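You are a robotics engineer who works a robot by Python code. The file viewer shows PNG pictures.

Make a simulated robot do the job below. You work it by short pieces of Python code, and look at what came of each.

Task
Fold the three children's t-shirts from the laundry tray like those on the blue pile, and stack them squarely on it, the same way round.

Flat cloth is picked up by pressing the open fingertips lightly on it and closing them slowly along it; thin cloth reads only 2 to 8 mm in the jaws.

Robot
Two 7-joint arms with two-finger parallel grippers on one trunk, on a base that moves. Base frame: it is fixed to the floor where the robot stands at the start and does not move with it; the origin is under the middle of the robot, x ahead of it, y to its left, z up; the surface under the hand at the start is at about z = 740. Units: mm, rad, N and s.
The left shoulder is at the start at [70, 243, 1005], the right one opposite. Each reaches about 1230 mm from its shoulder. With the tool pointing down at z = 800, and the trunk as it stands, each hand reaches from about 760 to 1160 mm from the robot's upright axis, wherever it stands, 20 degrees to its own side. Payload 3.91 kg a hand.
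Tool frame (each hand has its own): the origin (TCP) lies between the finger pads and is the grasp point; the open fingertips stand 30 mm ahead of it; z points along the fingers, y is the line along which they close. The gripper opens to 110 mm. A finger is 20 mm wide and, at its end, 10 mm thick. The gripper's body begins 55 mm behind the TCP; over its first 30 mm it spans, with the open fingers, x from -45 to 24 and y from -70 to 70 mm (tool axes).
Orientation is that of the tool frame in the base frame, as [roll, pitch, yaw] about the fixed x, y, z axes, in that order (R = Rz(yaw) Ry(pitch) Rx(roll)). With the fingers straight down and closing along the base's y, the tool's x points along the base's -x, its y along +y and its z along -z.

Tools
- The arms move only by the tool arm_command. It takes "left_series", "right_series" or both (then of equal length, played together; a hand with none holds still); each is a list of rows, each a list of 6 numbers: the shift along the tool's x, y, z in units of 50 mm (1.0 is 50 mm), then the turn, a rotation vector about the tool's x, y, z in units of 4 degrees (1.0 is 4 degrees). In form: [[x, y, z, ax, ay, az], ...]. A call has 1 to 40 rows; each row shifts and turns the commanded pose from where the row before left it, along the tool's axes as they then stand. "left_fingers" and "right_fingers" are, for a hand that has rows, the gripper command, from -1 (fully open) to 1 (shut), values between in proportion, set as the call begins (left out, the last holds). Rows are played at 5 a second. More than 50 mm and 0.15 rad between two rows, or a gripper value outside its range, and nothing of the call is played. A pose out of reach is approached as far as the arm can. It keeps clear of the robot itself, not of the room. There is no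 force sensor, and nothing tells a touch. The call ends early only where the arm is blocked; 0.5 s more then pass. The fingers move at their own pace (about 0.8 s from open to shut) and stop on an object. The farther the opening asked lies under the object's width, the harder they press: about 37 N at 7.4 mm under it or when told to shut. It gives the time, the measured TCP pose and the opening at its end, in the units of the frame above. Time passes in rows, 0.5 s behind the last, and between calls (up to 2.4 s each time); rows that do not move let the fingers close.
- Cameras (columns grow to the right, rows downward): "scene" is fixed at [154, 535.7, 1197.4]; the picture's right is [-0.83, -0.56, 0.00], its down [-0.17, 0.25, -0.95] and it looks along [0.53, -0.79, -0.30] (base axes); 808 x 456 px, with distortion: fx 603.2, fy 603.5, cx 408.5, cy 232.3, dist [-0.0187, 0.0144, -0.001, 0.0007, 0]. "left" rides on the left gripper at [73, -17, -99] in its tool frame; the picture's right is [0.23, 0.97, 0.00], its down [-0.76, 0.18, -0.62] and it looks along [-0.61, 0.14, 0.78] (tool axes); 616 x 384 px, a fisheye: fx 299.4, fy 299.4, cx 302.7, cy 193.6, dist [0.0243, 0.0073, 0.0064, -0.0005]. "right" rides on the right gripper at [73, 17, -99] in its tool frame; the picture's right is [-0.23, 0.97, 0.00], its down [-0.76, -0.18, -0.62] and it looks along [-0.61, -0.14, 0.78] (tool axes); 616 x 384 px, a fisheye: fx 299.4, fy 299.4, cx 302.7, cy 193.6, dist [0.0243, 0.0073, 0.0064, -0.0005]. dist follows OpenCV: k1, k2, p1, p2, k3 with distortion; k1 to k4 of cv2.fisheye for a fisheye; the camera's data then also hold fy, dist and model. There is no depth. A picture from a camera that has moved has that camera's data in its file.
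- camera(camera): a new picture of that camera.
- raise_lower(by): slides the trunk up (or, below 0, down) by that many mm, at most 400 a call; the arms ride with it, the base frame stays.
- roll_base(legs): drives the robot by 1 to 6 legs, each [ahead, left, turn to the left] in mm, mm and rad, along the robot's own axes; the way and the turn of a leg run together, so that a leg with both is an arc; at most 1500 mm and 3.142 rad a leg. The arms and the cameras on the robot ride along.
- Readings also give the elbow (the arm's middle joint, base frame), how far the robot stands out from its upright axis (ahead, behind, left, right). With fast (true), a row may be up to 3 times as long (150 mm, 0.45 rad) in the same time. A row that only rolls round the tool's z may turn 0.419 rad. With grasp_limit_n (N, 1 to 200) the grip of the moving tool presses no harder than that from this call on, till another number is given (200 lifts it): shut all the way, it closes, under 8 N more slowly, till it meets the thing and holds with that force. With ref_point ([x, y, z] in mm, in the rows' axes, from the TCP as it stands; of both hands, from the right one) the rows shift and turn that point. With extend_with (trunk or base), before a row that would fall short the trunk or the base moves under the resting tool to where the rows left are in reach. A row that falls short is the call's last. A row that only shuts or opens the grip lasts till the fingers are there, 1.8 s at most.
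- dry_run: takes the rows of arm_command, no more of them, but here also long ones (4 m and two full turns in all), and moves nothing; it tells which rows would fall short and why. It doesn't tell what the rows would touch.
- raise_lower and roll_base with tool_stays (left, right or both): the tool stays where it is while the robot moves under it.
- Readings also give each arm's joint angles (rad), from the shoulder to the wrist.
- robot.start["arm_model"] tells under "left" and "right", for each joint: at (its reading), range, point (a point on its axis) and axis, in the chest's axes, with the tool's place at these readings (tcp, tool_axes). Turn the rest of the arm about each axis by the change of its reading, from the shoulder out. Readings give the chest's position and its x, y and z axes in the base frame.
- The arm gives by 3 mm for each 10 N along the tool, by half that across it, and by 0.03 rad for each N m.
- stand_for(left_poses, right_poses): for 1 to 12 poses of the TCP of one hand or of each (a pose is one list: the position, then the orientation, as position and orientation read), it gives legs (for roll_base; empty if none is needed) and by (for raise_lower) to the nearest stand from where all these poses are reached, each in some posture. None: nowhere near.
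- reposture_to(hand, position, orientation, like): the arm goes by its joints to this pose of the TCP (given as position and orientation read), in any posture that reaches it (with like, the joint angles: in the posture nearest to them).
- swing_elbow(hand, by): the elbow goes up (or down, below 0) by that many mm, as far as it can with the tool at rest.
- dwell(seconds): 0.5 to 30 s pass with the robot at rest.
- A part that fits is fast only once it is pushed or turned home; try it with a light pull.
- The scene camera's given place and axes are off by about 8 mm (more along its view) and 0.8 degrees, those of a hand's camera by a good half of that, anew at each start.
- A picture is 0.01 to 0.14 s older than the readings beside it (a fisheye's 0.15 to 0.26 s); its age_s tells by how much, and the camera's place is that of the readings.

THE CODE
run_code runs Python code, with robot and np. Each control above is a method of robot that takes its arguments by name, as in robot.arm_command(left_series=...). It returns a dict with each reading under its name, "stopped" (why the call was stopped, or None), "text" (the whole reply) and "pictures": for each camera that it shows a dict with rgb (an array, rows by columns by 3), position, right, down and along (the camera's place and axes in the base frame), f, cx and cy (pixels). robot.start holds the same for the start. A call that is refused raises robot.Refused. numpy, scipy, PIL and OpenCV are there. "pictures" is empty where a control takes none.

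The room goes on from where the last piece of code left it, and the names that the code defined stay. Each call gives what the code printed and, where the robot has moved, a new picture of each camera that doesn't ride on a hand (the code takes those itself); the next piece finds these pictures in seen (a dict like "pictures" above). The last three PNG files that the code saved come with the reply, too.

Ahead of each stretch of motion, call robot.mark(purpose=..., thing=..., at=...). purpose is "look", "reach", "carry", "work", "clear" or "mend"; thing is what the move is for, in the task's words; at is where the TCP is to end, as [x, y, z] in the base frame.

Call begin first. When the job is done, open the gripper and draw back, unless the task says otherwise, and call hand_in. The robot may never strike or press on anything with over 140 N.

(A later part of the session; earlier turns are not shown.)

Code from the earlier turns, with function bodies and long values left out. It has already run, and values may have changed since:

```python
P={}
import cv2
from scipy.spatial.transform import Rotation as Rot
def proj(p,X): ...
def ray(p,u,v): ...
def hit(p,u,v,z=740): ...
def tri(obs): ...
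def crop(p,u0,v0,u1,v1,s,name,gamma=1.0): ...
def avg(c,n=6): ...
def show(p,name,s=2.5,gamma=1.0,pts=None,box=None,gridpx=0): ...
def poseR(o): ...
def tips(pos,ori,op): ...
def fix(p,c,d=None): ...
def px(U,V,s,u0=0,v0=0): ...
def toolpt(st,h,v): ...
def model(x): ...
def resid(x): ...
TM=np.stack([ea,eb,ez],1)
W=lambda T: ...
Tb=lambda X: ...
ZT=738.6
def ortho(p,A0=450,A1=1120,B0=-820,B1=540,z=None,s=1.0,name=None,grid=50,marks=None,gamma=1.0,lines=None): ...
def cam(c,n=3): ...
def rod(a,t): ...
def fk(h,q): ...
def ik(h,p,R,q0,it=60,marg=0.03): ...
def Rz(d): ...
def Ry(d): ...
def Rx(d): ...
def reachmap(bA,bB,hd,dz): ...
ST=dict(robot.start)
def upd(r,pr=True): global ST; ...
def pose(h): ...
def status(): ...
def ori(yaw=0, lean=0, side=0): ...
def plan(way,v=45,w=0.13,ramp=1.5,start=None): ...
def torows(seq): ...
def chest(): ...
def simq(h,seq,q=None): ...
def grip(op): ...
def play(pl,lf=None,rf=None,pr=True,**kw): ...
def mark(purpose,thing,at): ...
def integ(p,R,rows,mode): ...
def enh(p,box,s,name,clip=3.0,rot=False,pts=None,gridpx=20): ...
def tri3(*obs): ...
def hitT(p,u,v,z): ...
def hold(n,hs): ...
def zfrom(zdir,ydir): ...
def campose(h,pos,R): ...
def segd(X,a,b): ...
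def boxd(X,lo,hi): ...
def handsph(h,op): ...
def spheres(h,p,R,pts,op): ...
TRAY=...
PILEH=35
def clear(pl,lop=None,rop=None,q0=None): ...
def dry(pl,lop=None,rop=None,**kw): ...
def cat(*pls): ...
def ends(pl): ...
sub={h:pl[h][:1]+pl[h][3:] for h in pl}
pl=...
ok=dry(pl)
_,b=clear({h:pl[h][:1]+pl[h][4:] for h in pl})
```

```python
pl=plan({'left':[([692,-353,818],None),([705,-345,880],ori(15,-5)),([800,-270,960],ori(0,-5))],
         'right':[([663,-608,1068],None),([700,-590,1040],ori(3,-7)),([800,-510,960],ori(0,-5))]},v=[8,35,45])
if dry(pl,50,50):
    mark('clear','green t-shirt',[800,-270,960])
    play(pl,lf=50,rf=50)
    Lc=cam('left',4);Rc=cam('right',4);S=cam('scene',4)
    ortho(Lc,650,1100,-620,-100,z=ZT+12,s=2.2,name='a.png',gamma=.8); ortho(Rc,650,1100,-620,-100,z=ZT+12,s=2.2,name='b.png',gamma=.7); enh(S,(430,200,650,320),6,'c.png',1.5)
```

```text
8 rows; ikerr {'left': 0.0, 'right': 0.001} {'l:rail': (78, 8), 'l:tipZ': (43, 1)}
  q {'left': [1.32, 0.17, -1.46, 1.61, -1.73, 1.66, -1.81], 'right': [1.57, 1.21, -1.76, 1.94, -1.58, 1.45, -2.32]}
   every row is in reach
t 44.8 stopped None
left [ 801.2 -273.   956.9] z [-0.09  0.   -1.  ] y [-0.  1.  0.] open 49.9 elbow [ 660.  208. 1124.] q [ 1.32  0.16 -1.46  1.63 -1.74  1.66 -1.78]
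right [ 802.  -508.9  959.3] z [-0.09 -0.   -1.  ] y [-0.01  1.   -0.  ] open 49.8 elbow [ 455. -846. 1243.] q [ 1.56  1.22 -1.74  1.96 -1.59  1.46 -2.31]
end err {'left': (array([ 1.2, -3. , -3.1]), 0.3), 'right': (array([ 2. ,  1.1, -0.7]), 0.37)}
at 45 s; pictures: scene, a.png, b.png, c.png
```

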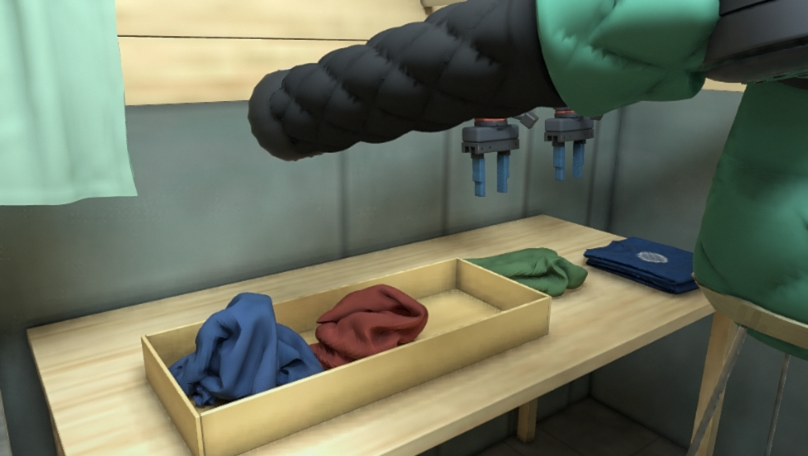

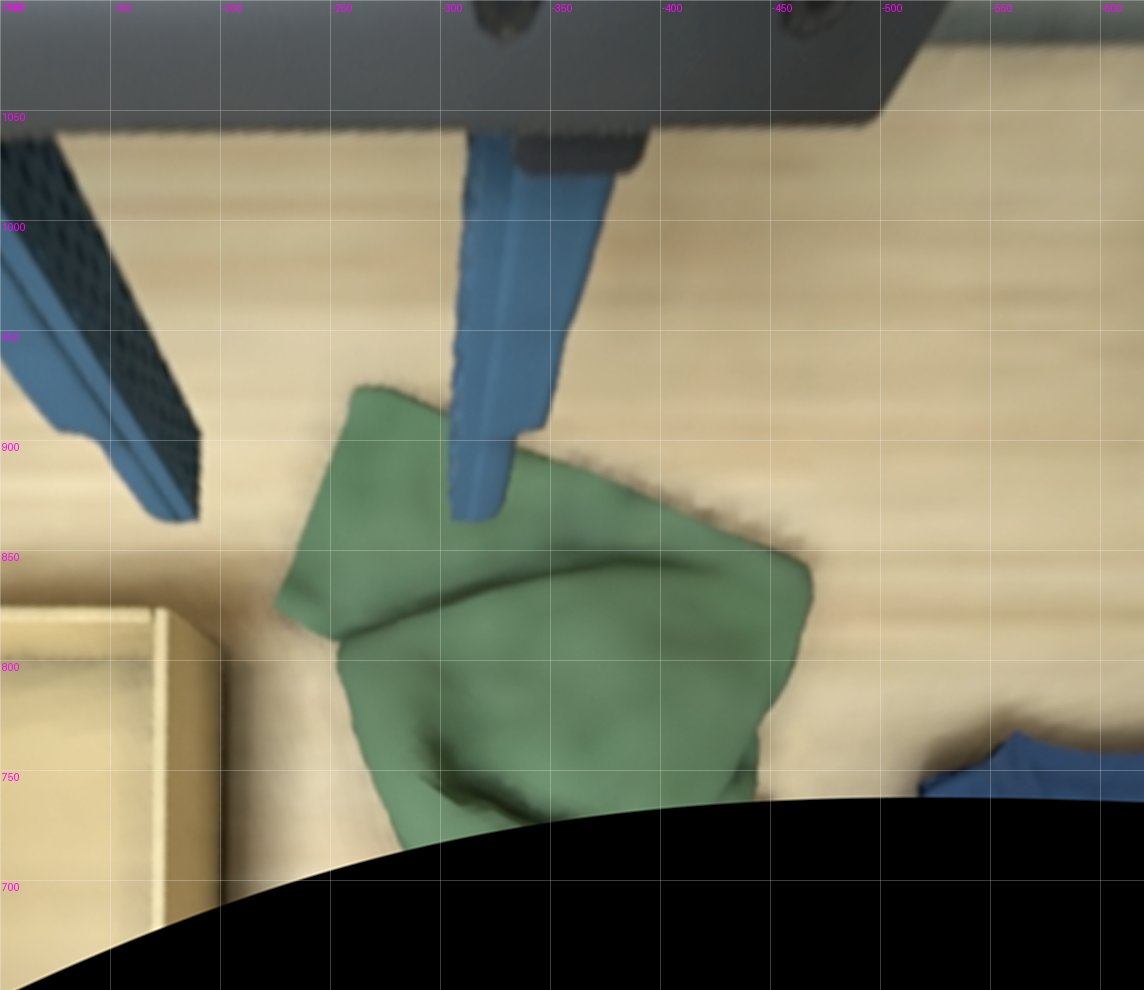

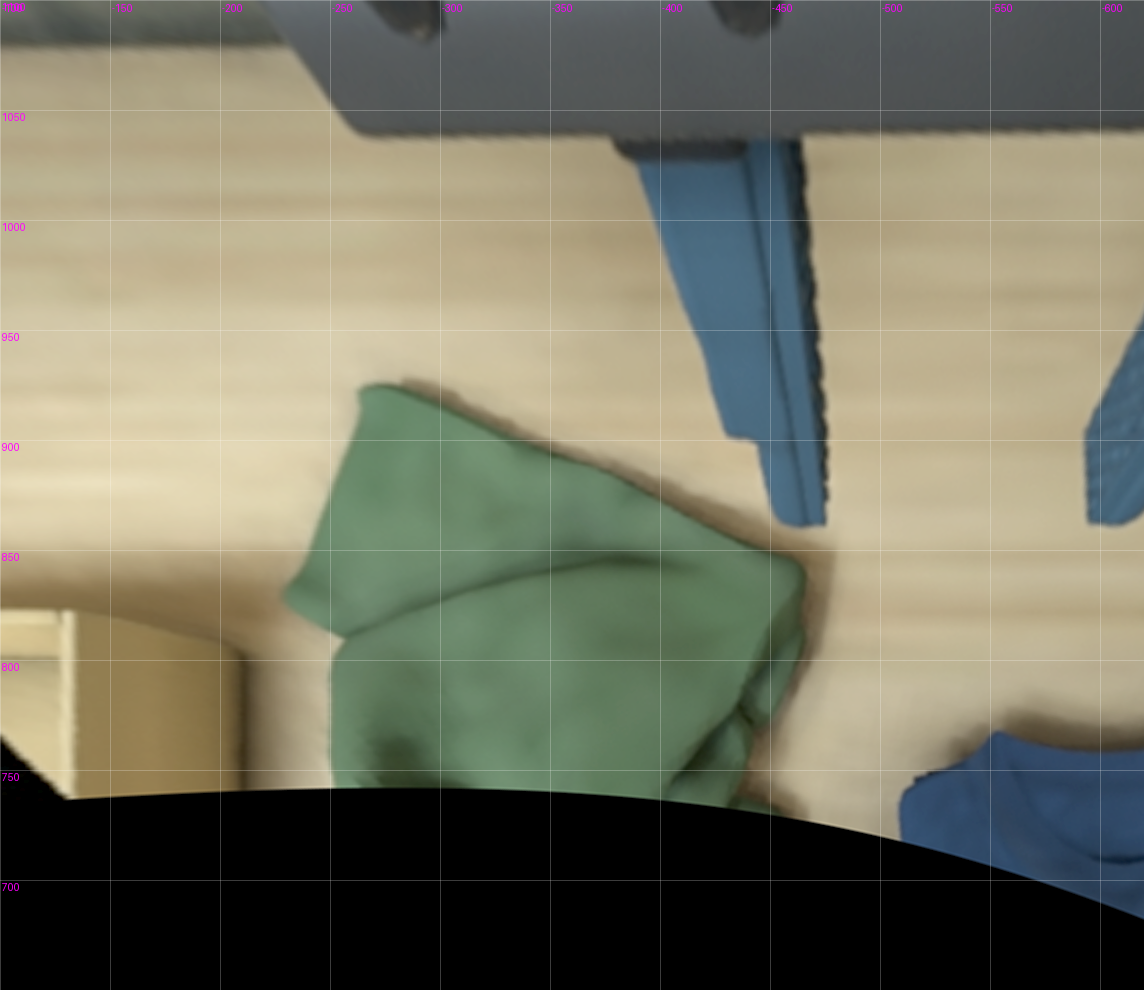

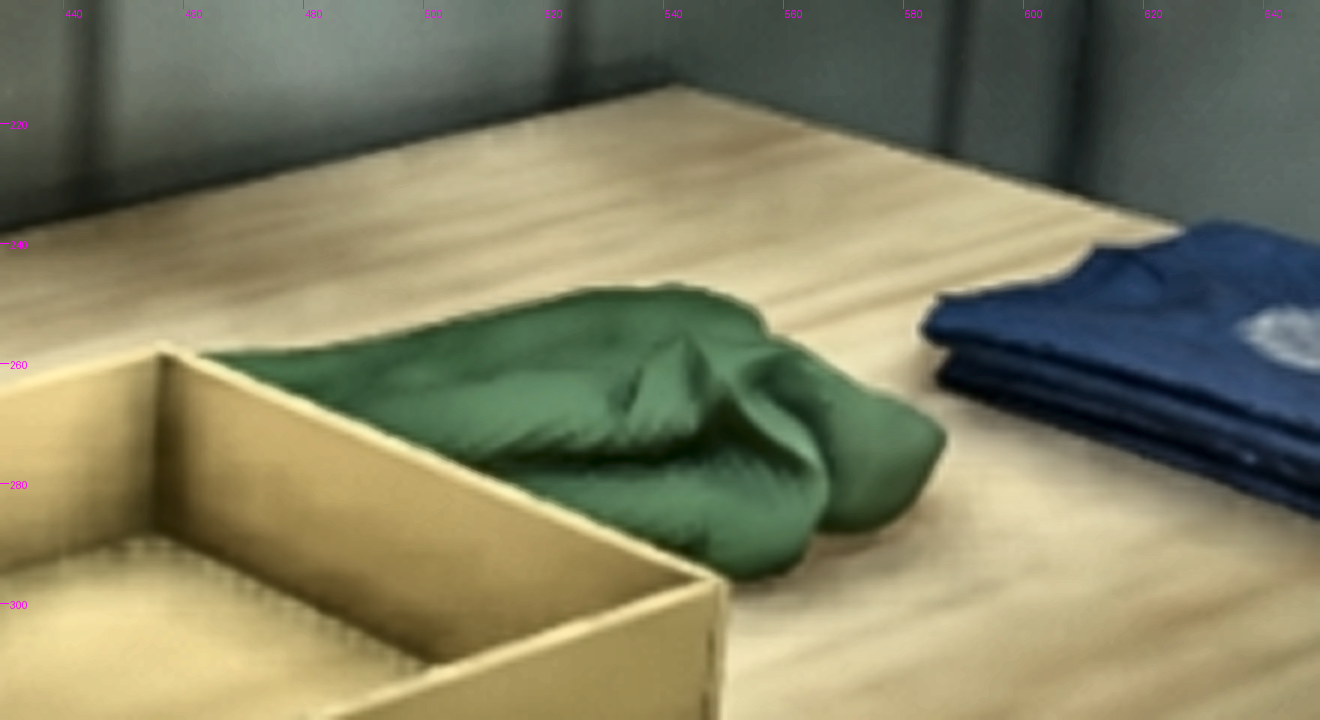

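```python
def mpose(h): return Tb(ST[h+'_position']), TM.T@poseR(ST[h+'_orientation'])
def orth(M):
    U,_,Vt=np.linalg.svd(M); return U@Vt
CT={}
for h in('left','right'):
    R0_=poseR(robot.start[h+'_orientation']); CT[h]=(R0_.T@(P[h]['position']-robot.start[h+'_position']),R0_.T@orth(np.stack([P[h]['right'],P[h]['down'],P[h]['along']],1)))
print(CT)
def spose(h):
    q=robot.camera(camera=h)['pictures'][h]; R=orth(np.stack([q['right'],q['down'],q['along']],1))@CT[h][1].T
    return Tb(q['position']-R@CT[h][0]),TM.T@R
CMD={h:spose(h) for h in CT}
for h in CT: print(h,CMD[h][0],mpose(h)[0])
def pose(h): return CMD[h]
def status():
    print('t',ST['t'],'stopped',ST['stopped'])
    for h in('left','right'):
        p,R=mpose(h); print(' ',h,p.round(1),'dev',(p-CMD[h][0]).round(1),np.degrees(Rot.from_matrix(R@CMD[h][1].T).as_rotvec()).round(1),'open',ST[h+'_opening'],'elbow',Tb(ST[h+'_elbow']).round(0),'q',np.round(ST[h+'_joint angles'],2))
def play(pl,lf=None,rf=None,pr=True,**kw):
    rows={h:torows(pl[h]) for h in pl}; N=len(next(iter(rows.values())))
    for i in range(0,N,40):
        a={h+'_series':rows[h][i:i+40] for h in rows}
        if lf is not None: a['left_fingers']=grip(lf)
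        if rf is not None: a['right_fingers']=grip(rf)
        r=upd(robot.arm_command(**a,**kw),False)
        if r['stopped']:
            for h in CMD: CMD[h]=mpose(h)
            status(); raise RuntimeError(r['stopped'])
    for h in pl: CMD[h]=pl[h][-1]
    if pr: status()
    return r
def oenh(p,A0,A1,B0,B1,z,s,name,clip=2.5,marks=None,lines=None,grid=50):
    q=dict(p); lab=cv2.cvtColor(p['rgb'],cv2.COLOR_RGB2LAB); lab[...,0]=cv2.createCLAHE(clip,(6,4)).apply(lab[...,0]); q['rgb']=cv2.cvtColor(lab,cv2.COLOR_LAB2RGB)
    return ortho(q,A0,A1,B0,B1,z=ZT+z,s=s,name=name,marks=marks,lines=lines,grid=grid)
Rc=cam('right',10); oenh(Rc,720,960,-500,-200,12,4,'a.png',4)
```

```text
{'left': (array([ 74.789, -17.686, -99.654]), array([[ 0.228, -0.761, -0.607],
       [ 0.974,  0.179,  0.141],
       [ 0.001, -0.623,  0.782]])), 'right': (array([ 75.987,  16.585, -98.666]), array([[-0.227, -0.76 , -0.609],
       [ 0.974, -0.178, -0.141],
       [-0.001, -0.625,  0.781]]))}
left [ 801.401 -270.332  955.959] [ 801.25  -272.997  956.9  ]
right [ 803.961 -510.174  958.779] [ 801.99  -508.851  959.3  ]
at 45 s; pictures: a.png
```

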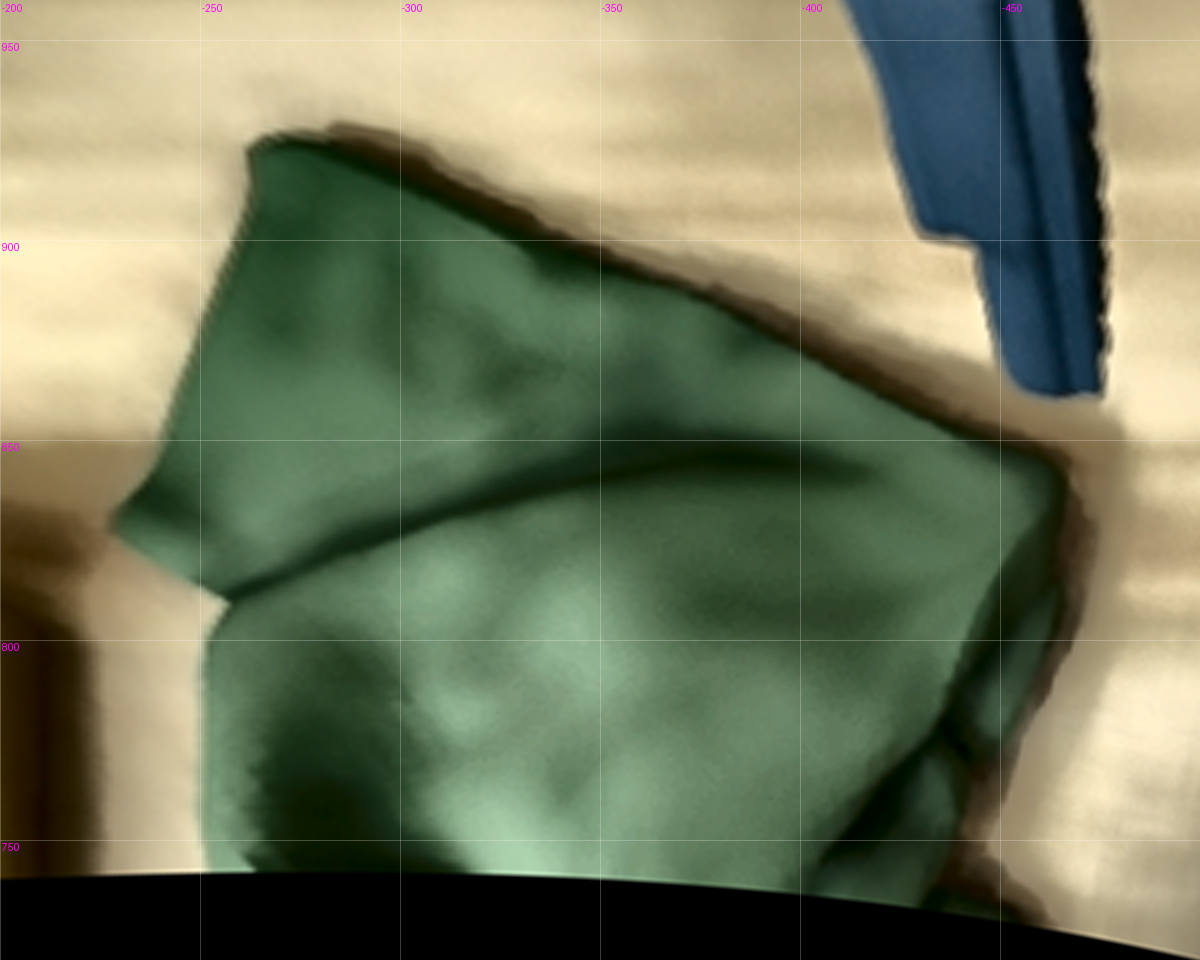

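```python
for h in CT: CT[h]=(np.array([73.3,-17 if h=='left' else 17,-99.]),CT[h][1])
for h in CT:
    a,b=spose(h),mpose(h); CMD[h]=((a[0]+b[0]+pl[h][-1][0])/3,orth(a[1]+b[1]+pl[h][-1][1])); print(a[0],b[0])
def edgegrasp(e,n,inset=10,zt=0.0,yaw=None):
    n=np.array(n,float); n/=np.linalg.norm(n); c=np.array(e,float)-inset*n
    return np.array([c[0],c[1],ZT+30+zt])
g=edgegrasp([897,-336],[.93,-.37],11,-0.5); Rg=ori(68)
RW=([700,-620,1010],ori(-40,-35))
pl=plan({'left':[(g+[-8,3,55],ori(64)),(g+[0,0,14],Rg),(g,Rg)],'right':[([740,-580,1000],ori(-25,-22)),([710,-610,1008],ori(-36,-32)),RW]},v=[45,28,10])
dry(pl,52,80)
pl2=plan({'left':[(g+[-20,5,90],ori(70)),([700,-320,1040],ori(80,-15)),([650,-300,1330],ori(90,-35))],
          'right':[RW,([680,-630,1020],ori(-50,-50)),([660,-630,1030],ori(-65,-72))]},v=[30,42,42],start=ends(pl))
dry(cat(pl,pl2),5,80)
```

```text
[ 799.981 -271.03   956.742] [ 801.25  -272.997  956.9  ]
[ 801.258 -510.606  958.699] [ 801.99  -508.851  959.3  ]
14 rows; ikerr {'left': 0.001, 'right': 0.001} {'l:rail': (84, 1), 'l:tipZ': (0, 14)}
  q {'left': [1.13, -0.03, -1.51, 1.17, -2.01, 1.47, -0.84], 'right': [1.57, 1.46, -1.73, 1.88, -1.06, 1.64, -1.95]}
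   every row is in reach
32 rows; ikerr {'left': 0.001, 'right': 0.001} {'l:rail': (33, 25), 'l:tipZ': (0, 14), 'r:rwall': (112, 32)}
  q {'left': [1.35, 0.12, -0.86, 2.0, -1.59, 1.67, 0.12], 'right': [1.48, 1.58, -1.79, 1.81, -0.41, 1.57, -1.89]}
   every row is in reach
at 45 s; pictures: scene
```

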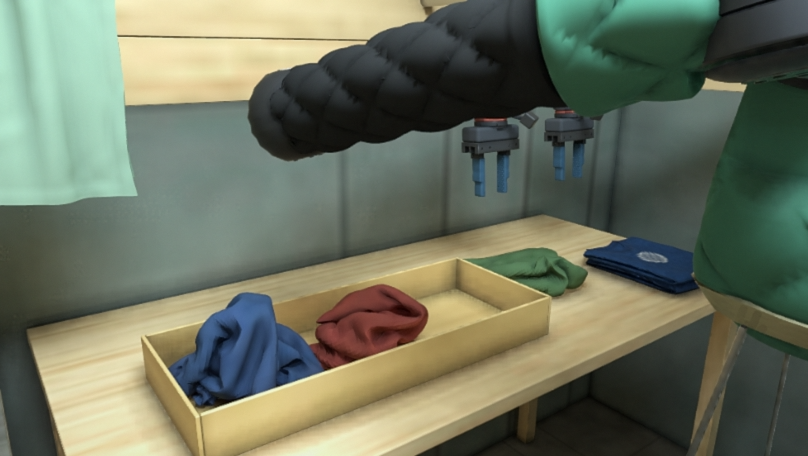

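```python
mark('reach','left shoulder of the green t-shirt',g)
play(pl,lf=52,rf=80)
L1=cam('left',2); R1=cam('right',2)
play(hold(2,['left']),lf=0,grasp_limit_n=40)
Lc=cam('left',2); Rc=cam('right',2); show(L1,'a.png',2,gamma=.8); show(Lc,'b.png',2,gamma=.8); show(Rc,'c.png',2,gamma=.8)
```

```text
t 48.0 stopped None
  left [ 884.4 -330.1  772.3] dev [-2.4  1.9  4.2] [ 0.1 -0.1 -0.2] open 51.9 elbow [ 637.  107. 1027.] q [ 1.14 -0.01 -1.5   1.21 -2.01  1.48 -0.82]
  right [ 698.5 -618.1 1011.1] dev [-1.5  1.9  1.1] [ 0.  -0.2 -0. ] open 79.6 elbow [ 326. -902. 1247.] q [ 1.54  1.48 -1.68  1.91 -1.06  1.65 -1.94]
t 49.6 stopped None
  left [ 884.7 -329.8  772.3] dev [-2.   2.1  4.2] [-0.1  0.2 -0.1] open 3.1 elbow [ 639.  108. 1028.] q [ 1.14 -0.01 -1.5   1.21 -2.    1.48 -0.83]
  right [ 698.6 -618.4 1011.5] dev [-1.4  1.6  1.5] [ 0.1 -0.3 -0.1] open 79.6 elbow [ 326. -902. 1247.] q [ 1.54  1.48 -1.68  1.91 -1.06  1.65 -1.94]
at 50 s; pictures: scene, a.png, b.png, c.png
```

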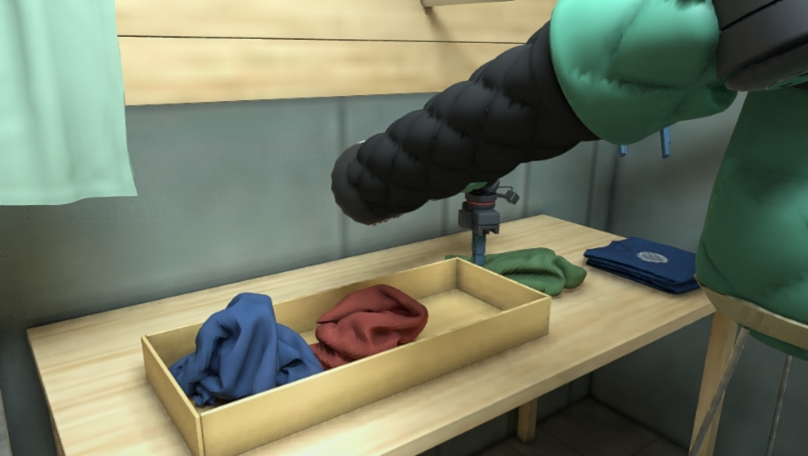

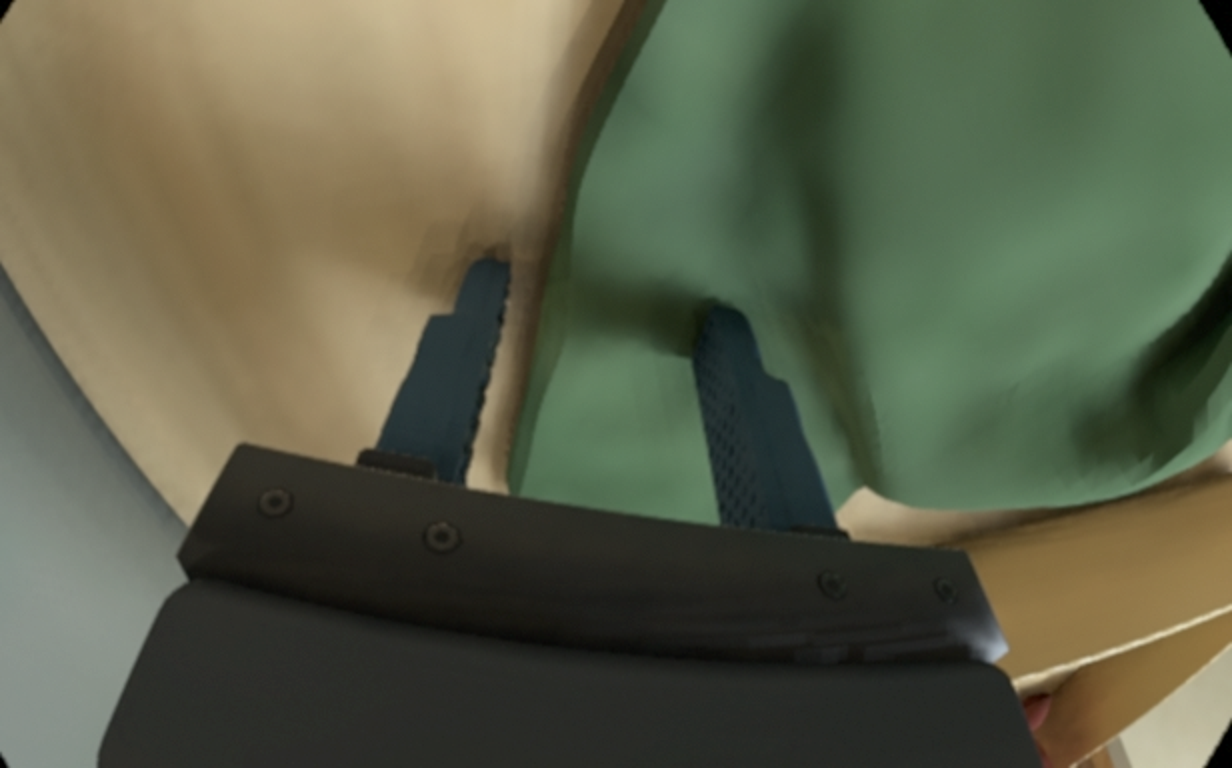

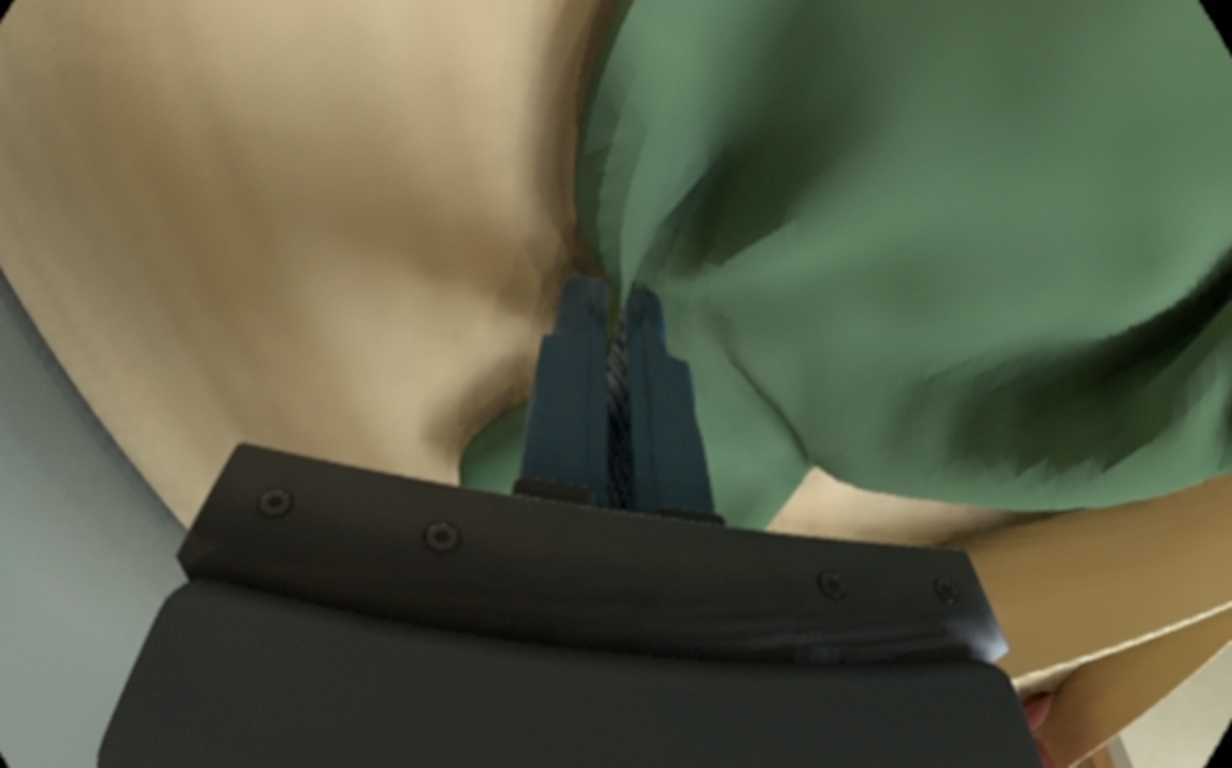

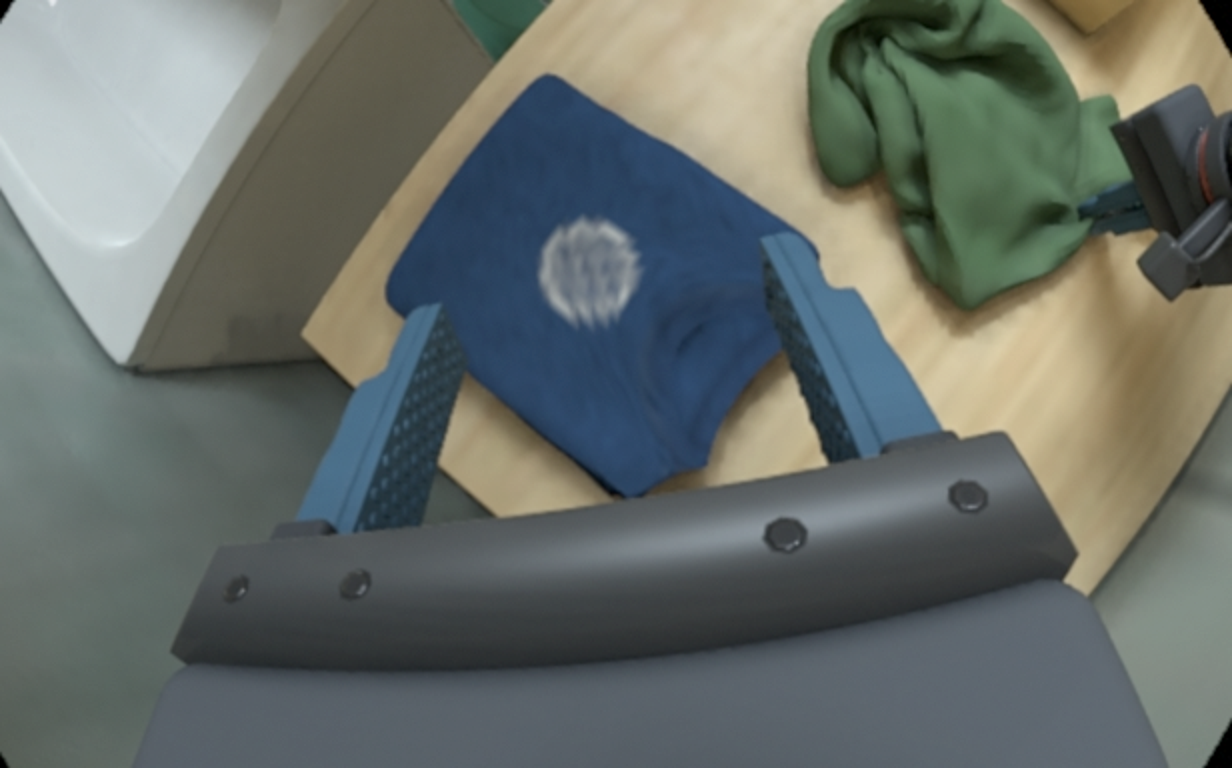

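```python
def onB(p,u,v,B):
    w=Tb(ray(p,u,v)); o=Tb(p['position']); return o+w*(B-o[1])/w[1]
c1=onB(Rc,63,183,-1115); print('sink corner',c1, hitT(Rc,172,0,c1[2]), hitT(Rc,26,0,c1[2]))
pl2=plan({'left':[(g+[-25,5,90],ori(70)),([670,-320,1020],ori(80,-15)),([650,-300,1330],ori(90,-35))],
          'right':[RW,([680,-630,1020],ori(-50,-50)),([660,-630,1030],ori(-65,-72))]},v=[30,42,42])
if dry(pl2):
    mark('carry','green t-shirt',[650,-300,1330])
    play(pl2,grasp_limit_n=200)
```

```text
sink corner [  120.177 -1115.      535.813] [ 115.585 -524.836  535.813] [-590.718 -796.335  535.813]
19 rows; ikerr {'left': 0.0, 'right': 0.001} {'l:rail': (36, 19), 'l:tipZ': (13, 1), 'r:rwall': (111, 19)}
  q {'left': [1.35, 0.12, -0.86, 1.99, -1.59, 1.67, 0.12], 'right': [1.44, 1.58, -1.75, 1.8, -0.41, 1.57, -1.88]}
   every row is in reach
t 54.4 stopped None
  left [ 648.1 -300.7 1330. ] dev [-1.9 -0.7  0. ] [ 0.1 -0.2  0. ] open 3.0 elbow [ 671.  184. 1159.] q [ 1.35  0.1  -0.84  2.01 -1.59  1.69  0.14]
  right [ 659.2 -629.8 1031.5] dev [-0.8  0.2  1.5] [-0.2 -0.1 -0.1] open 79.6 elbow [ 261. -914. 1245.] q [ 1.44  1.6  -1.73  1.83 -0.41  1.57 -1.88]
at 55 s; pictures: scene
```

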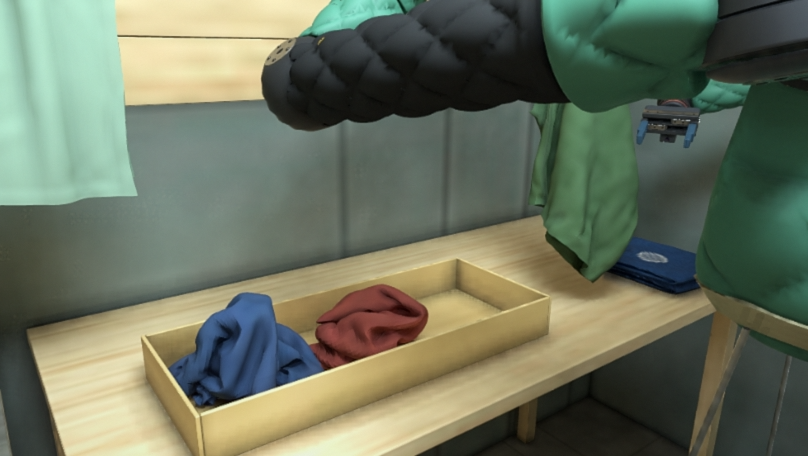

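```python
Lc=cam('left',3); Rc=cam('right',4); S=cam('scene',6)
show(Lc,'a.png',2,gamma=.8); enh(Rc,(0,0,616,384),2.5,'b.png',1.5,gridpx=50); enh(S,(440,40,700,320),4,'c.png',2)
```

```text
at 58 s; pictures: a.png, b.png, c.png
```

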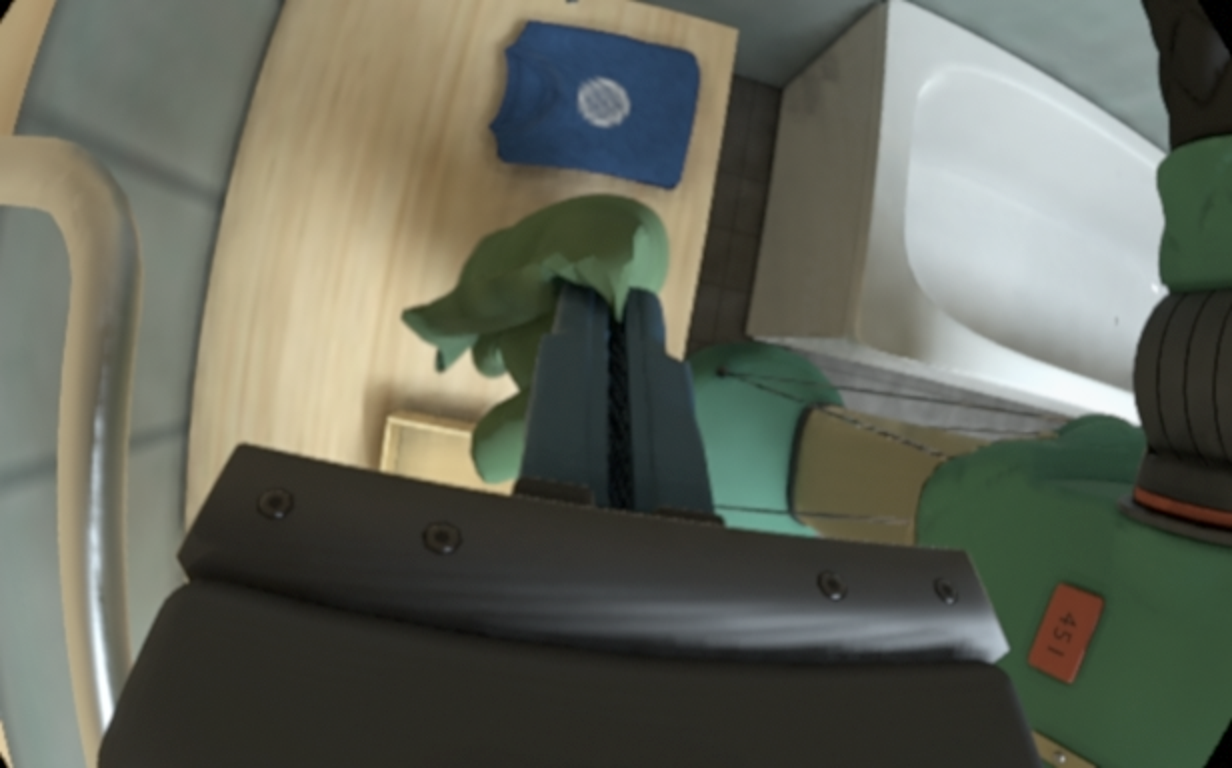

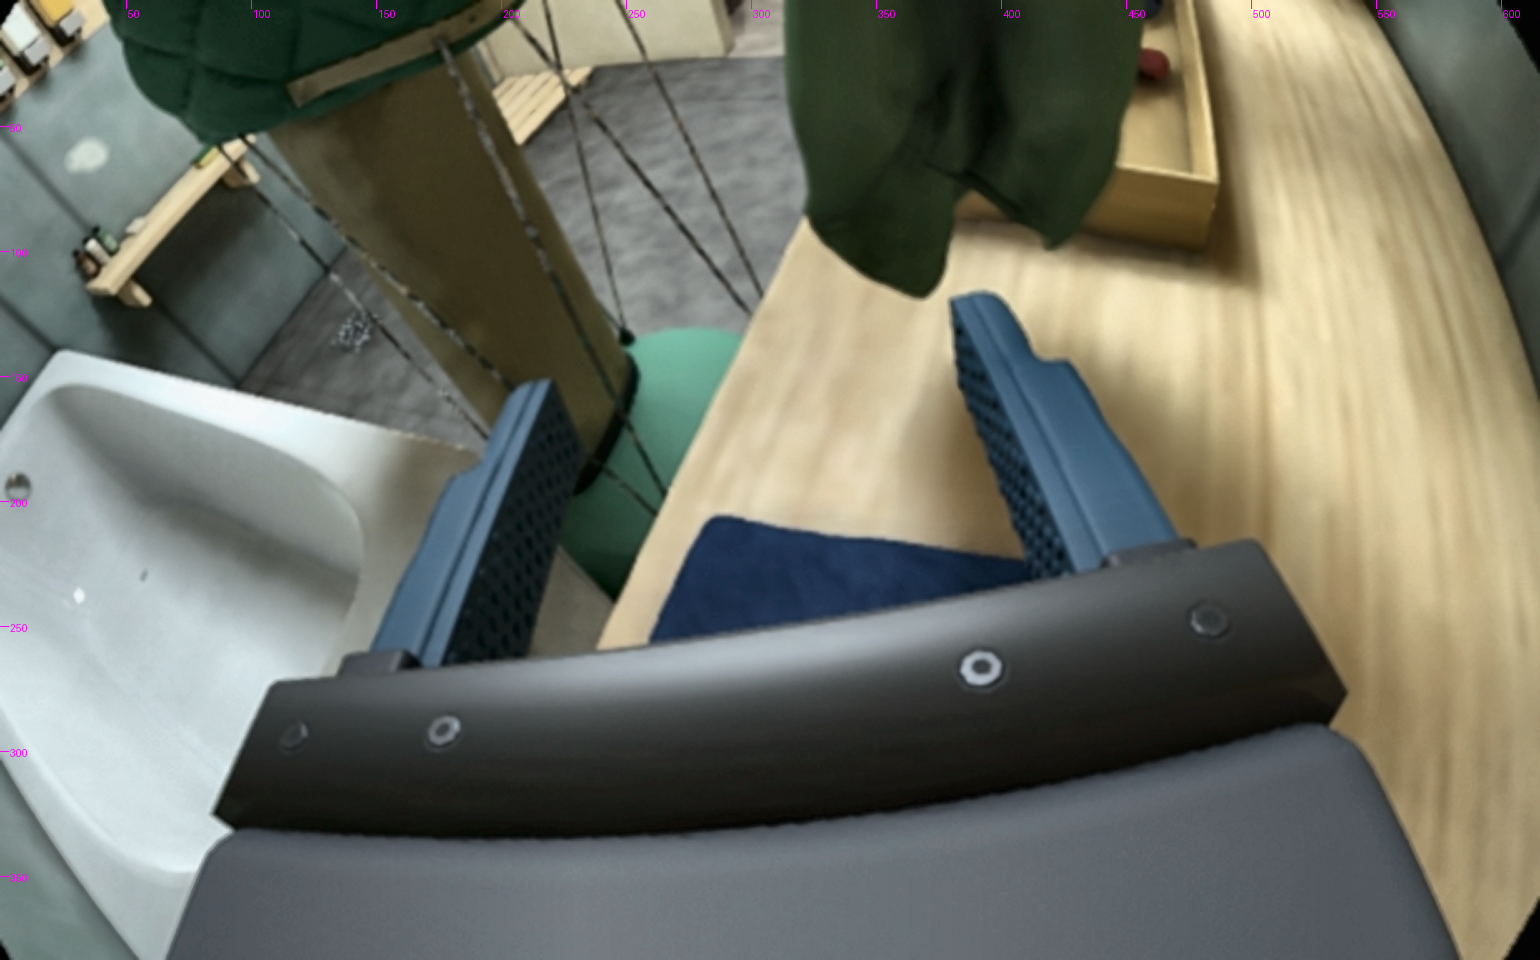

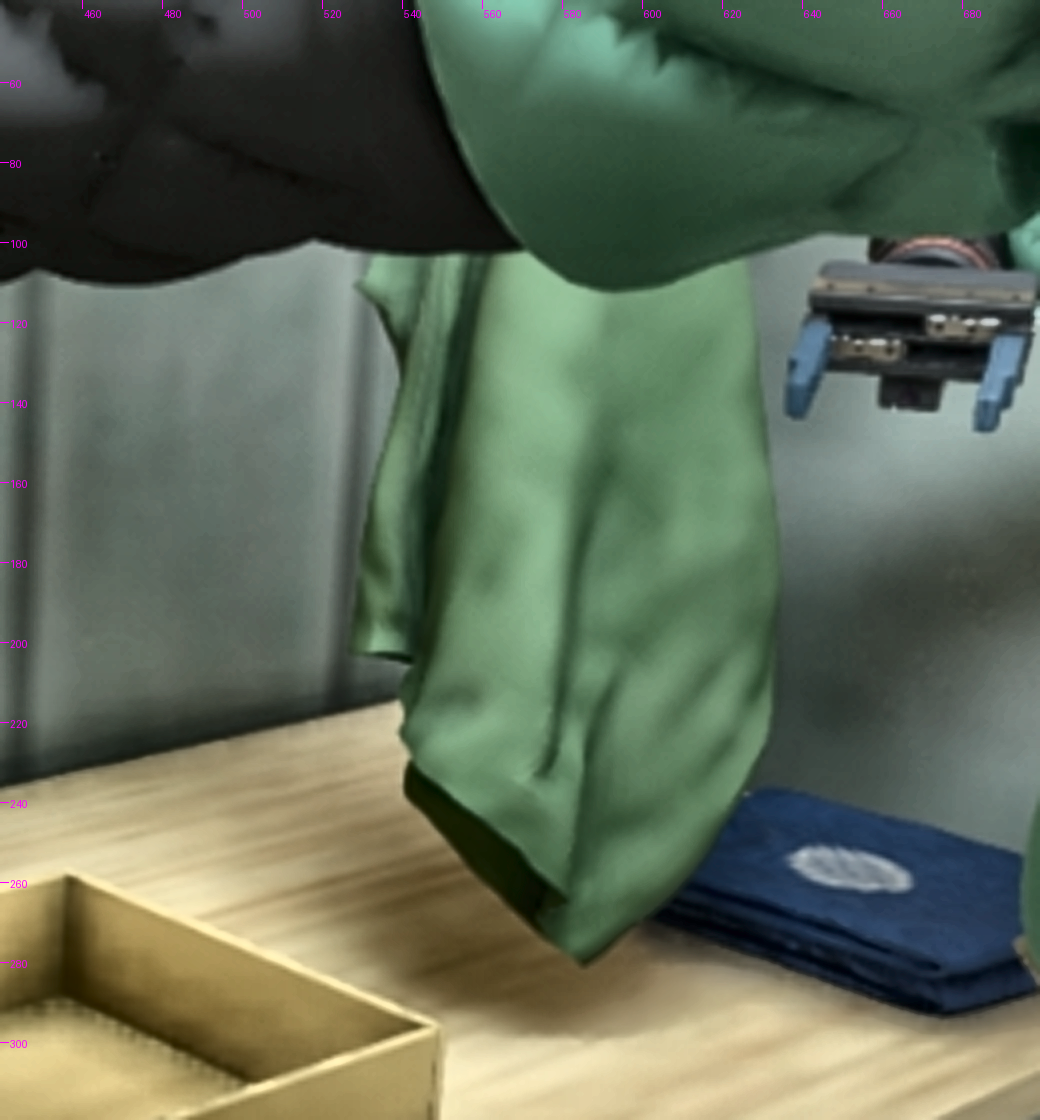

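```python
print('low',tri3((S,585,280),(Rc,370,118)))
print('lobe',tri3((S,528,202),(Rc,420,100)),tri3((S,541,236),(Rc,420,100)),tri3((S,528,202),(Rc,446,68)))
print('tip',tri3((S,529,111),(Lc,202,158)),tri3((S,528,202),(Lc,220,185)),tri3((S,529,111),(Lc,220,185)),tri3((S,528,202),(Lc,202,158)))
print('side',tri3((S,631,225),(Rc,322,85)))
enh(Lc,(180,80,360,260),5,'a.png',3); enh(Rc,(300,0,480,130),6,'b.png',4); enh(S,(515,90,645,290),5.5,'c.png',4)
```

```text
low (array([ 612.3, -344.4,  789.5]), array([0.2, 0.2]))
lobe (array([ 723. , -353.2,  888.2]), array([44.4, 44.4])) (array([ 700.7, -335. ,  845.3]), array([14.9, 14.9])) (array([ 732.4, -326.2,  904.4]), array([16.9, 16.9]))
tip (array([ 745.3, -305.5, 1089.8]), array([0.2, 0.2])) (array([ 727. , -275.4,  928.7]), array([16.8, 16.8])) (array([ 717.5, -276.2, 1093.5]), array([1.5, 1.5])) (array([ 768.2, -318.2,  914.9]), array([19.6, 19.6]))
side (array([ 568.4, -402.3,  897.5]), array([0.2, 0.2]))
at 58 s; pictures: a.png, b.png, c.png
```

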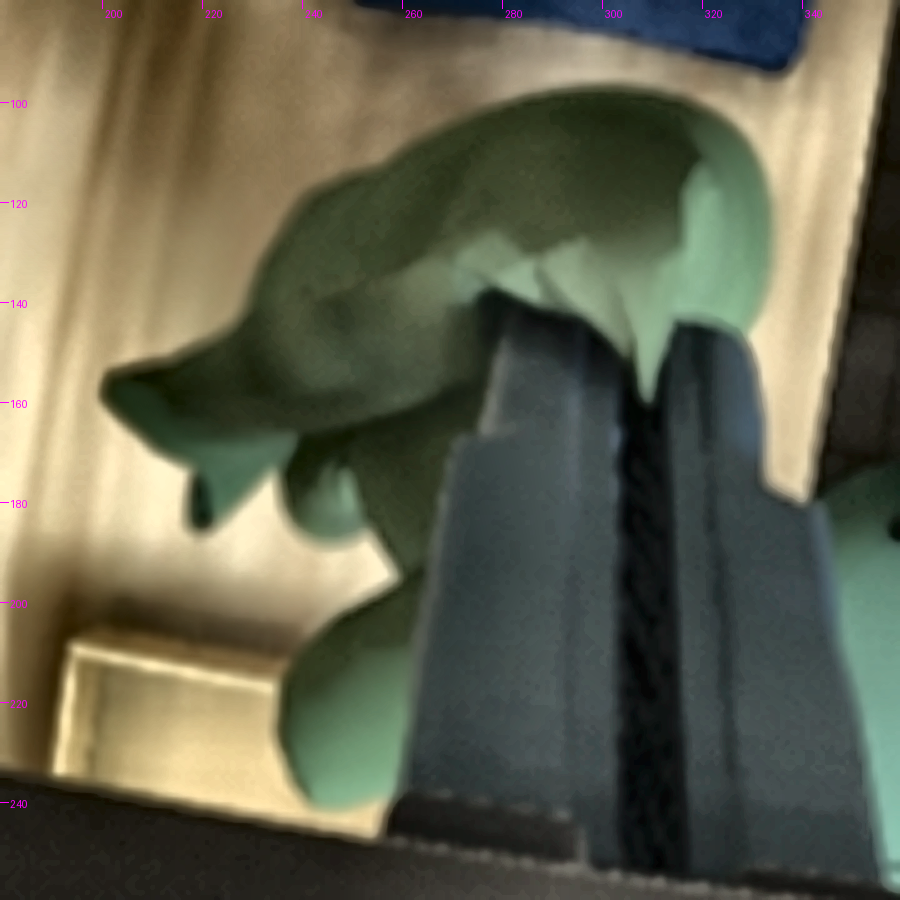

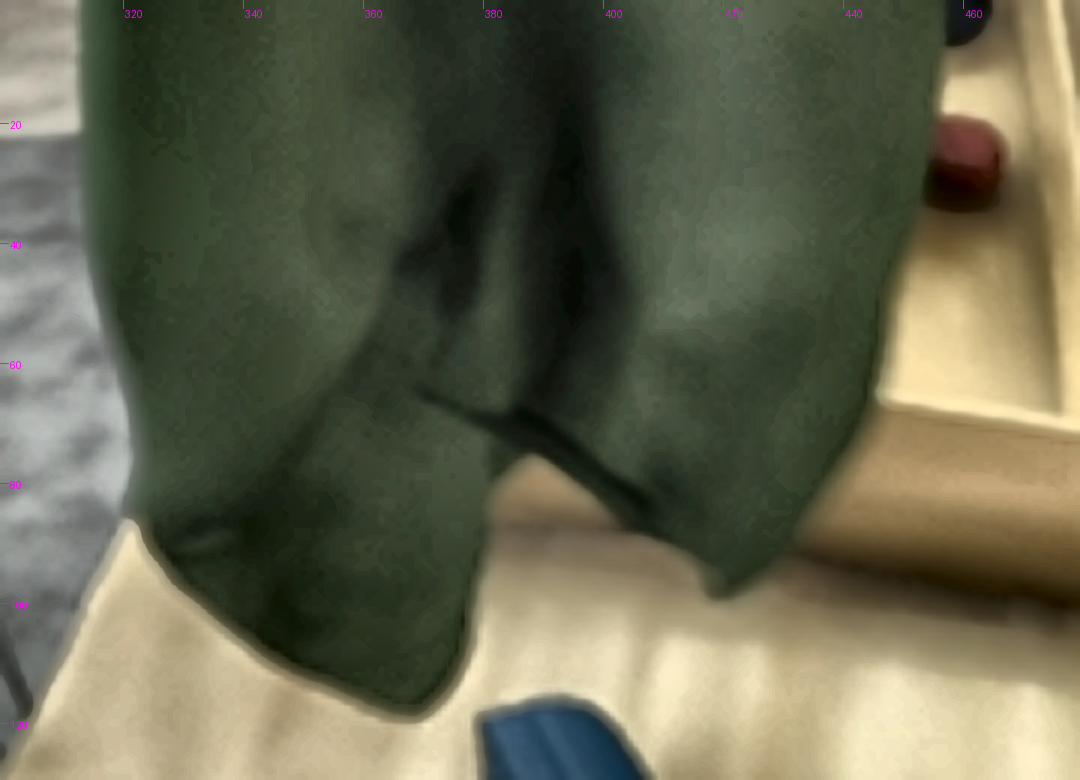

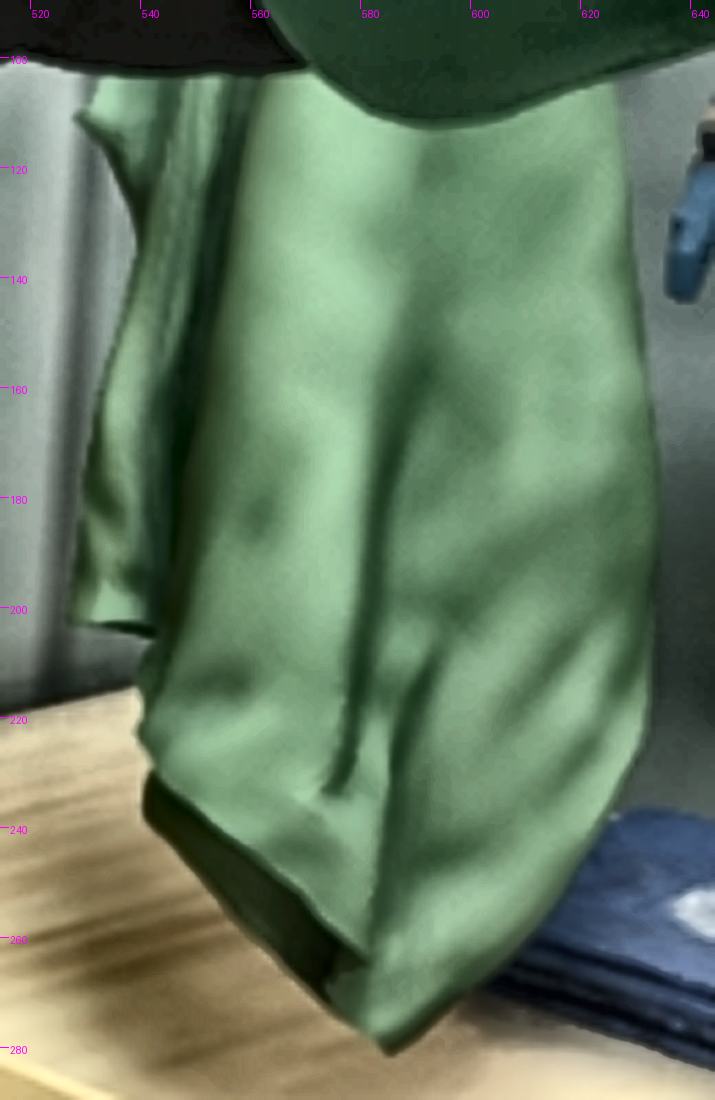

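```python
RA=Rc; SA=S
pl=plan({'left':[([645,-300,1330],Rx(-35)@ori(45))],'right':[([790,-590,1010],ori(-112,-84))]},v=35,w=.11)
if dry(pl):
    mark('reach','right shoulder of the green t-shirt',[790,-590,1010])
    play(pl)
```

```text
10 rows; ikerr {'left': 0.001, 'right': 0.0} {'l:rail': (38, 1), 'r:rwall': (111, 3)}
  q {'left': [1.34, 0.11, -0.85, 2.0, -1.59, 1.68, -0.66], 'right': [1.37, 1.55, -1.79, 1.84, 0.13, 0.81, -2.04]}
   every row is in reach
t 60.8 stopped None
  left [ 640.7 -299.9 1330.3] dev [-4.3  0.1  0.3] [ 0.1 -0.2  0.1] open 3.0 elbow [ 673.  188. 1163.] q [ 1.36  0.11 -0.85  2.02 -1.59  1.68 -0.63]
  right [ 787.4 -590.8 1012. ] dev [-2.6 -0.8  2. ] [-0.2 -0.3  0. ] open 79.6 elbow [ 270. -912. 1239.] q [ 1.32  1.57 -1.74  1.86  0.13  0.8  -2.04]
at 61 s; pictures: scene
```

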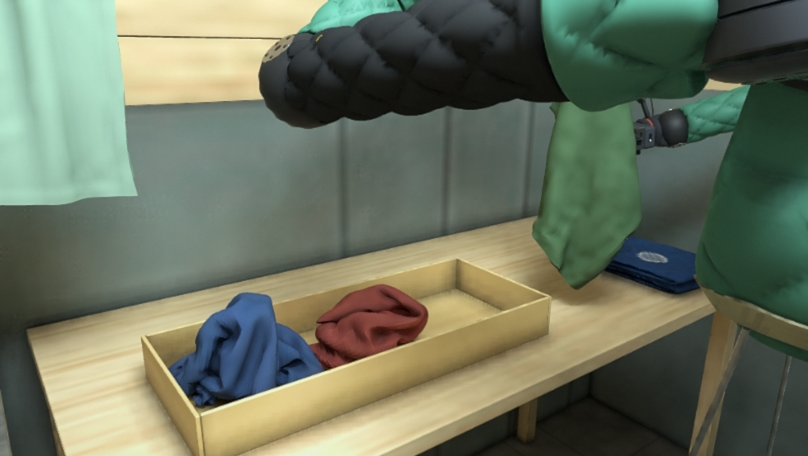

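```python
Lc=cam('left',3); Rc=cam('right',6); S=cam('scene',6)
enh(Lc,(150,30,400,260),4,'a.png',3); enh(Rc,(150,0,480,220),4.5,'b.png',3); enh(S,(500,80,700,300),5,'c.png',3)
```

```text
at 64 s; pictures: a.png, b.png, c.png
```

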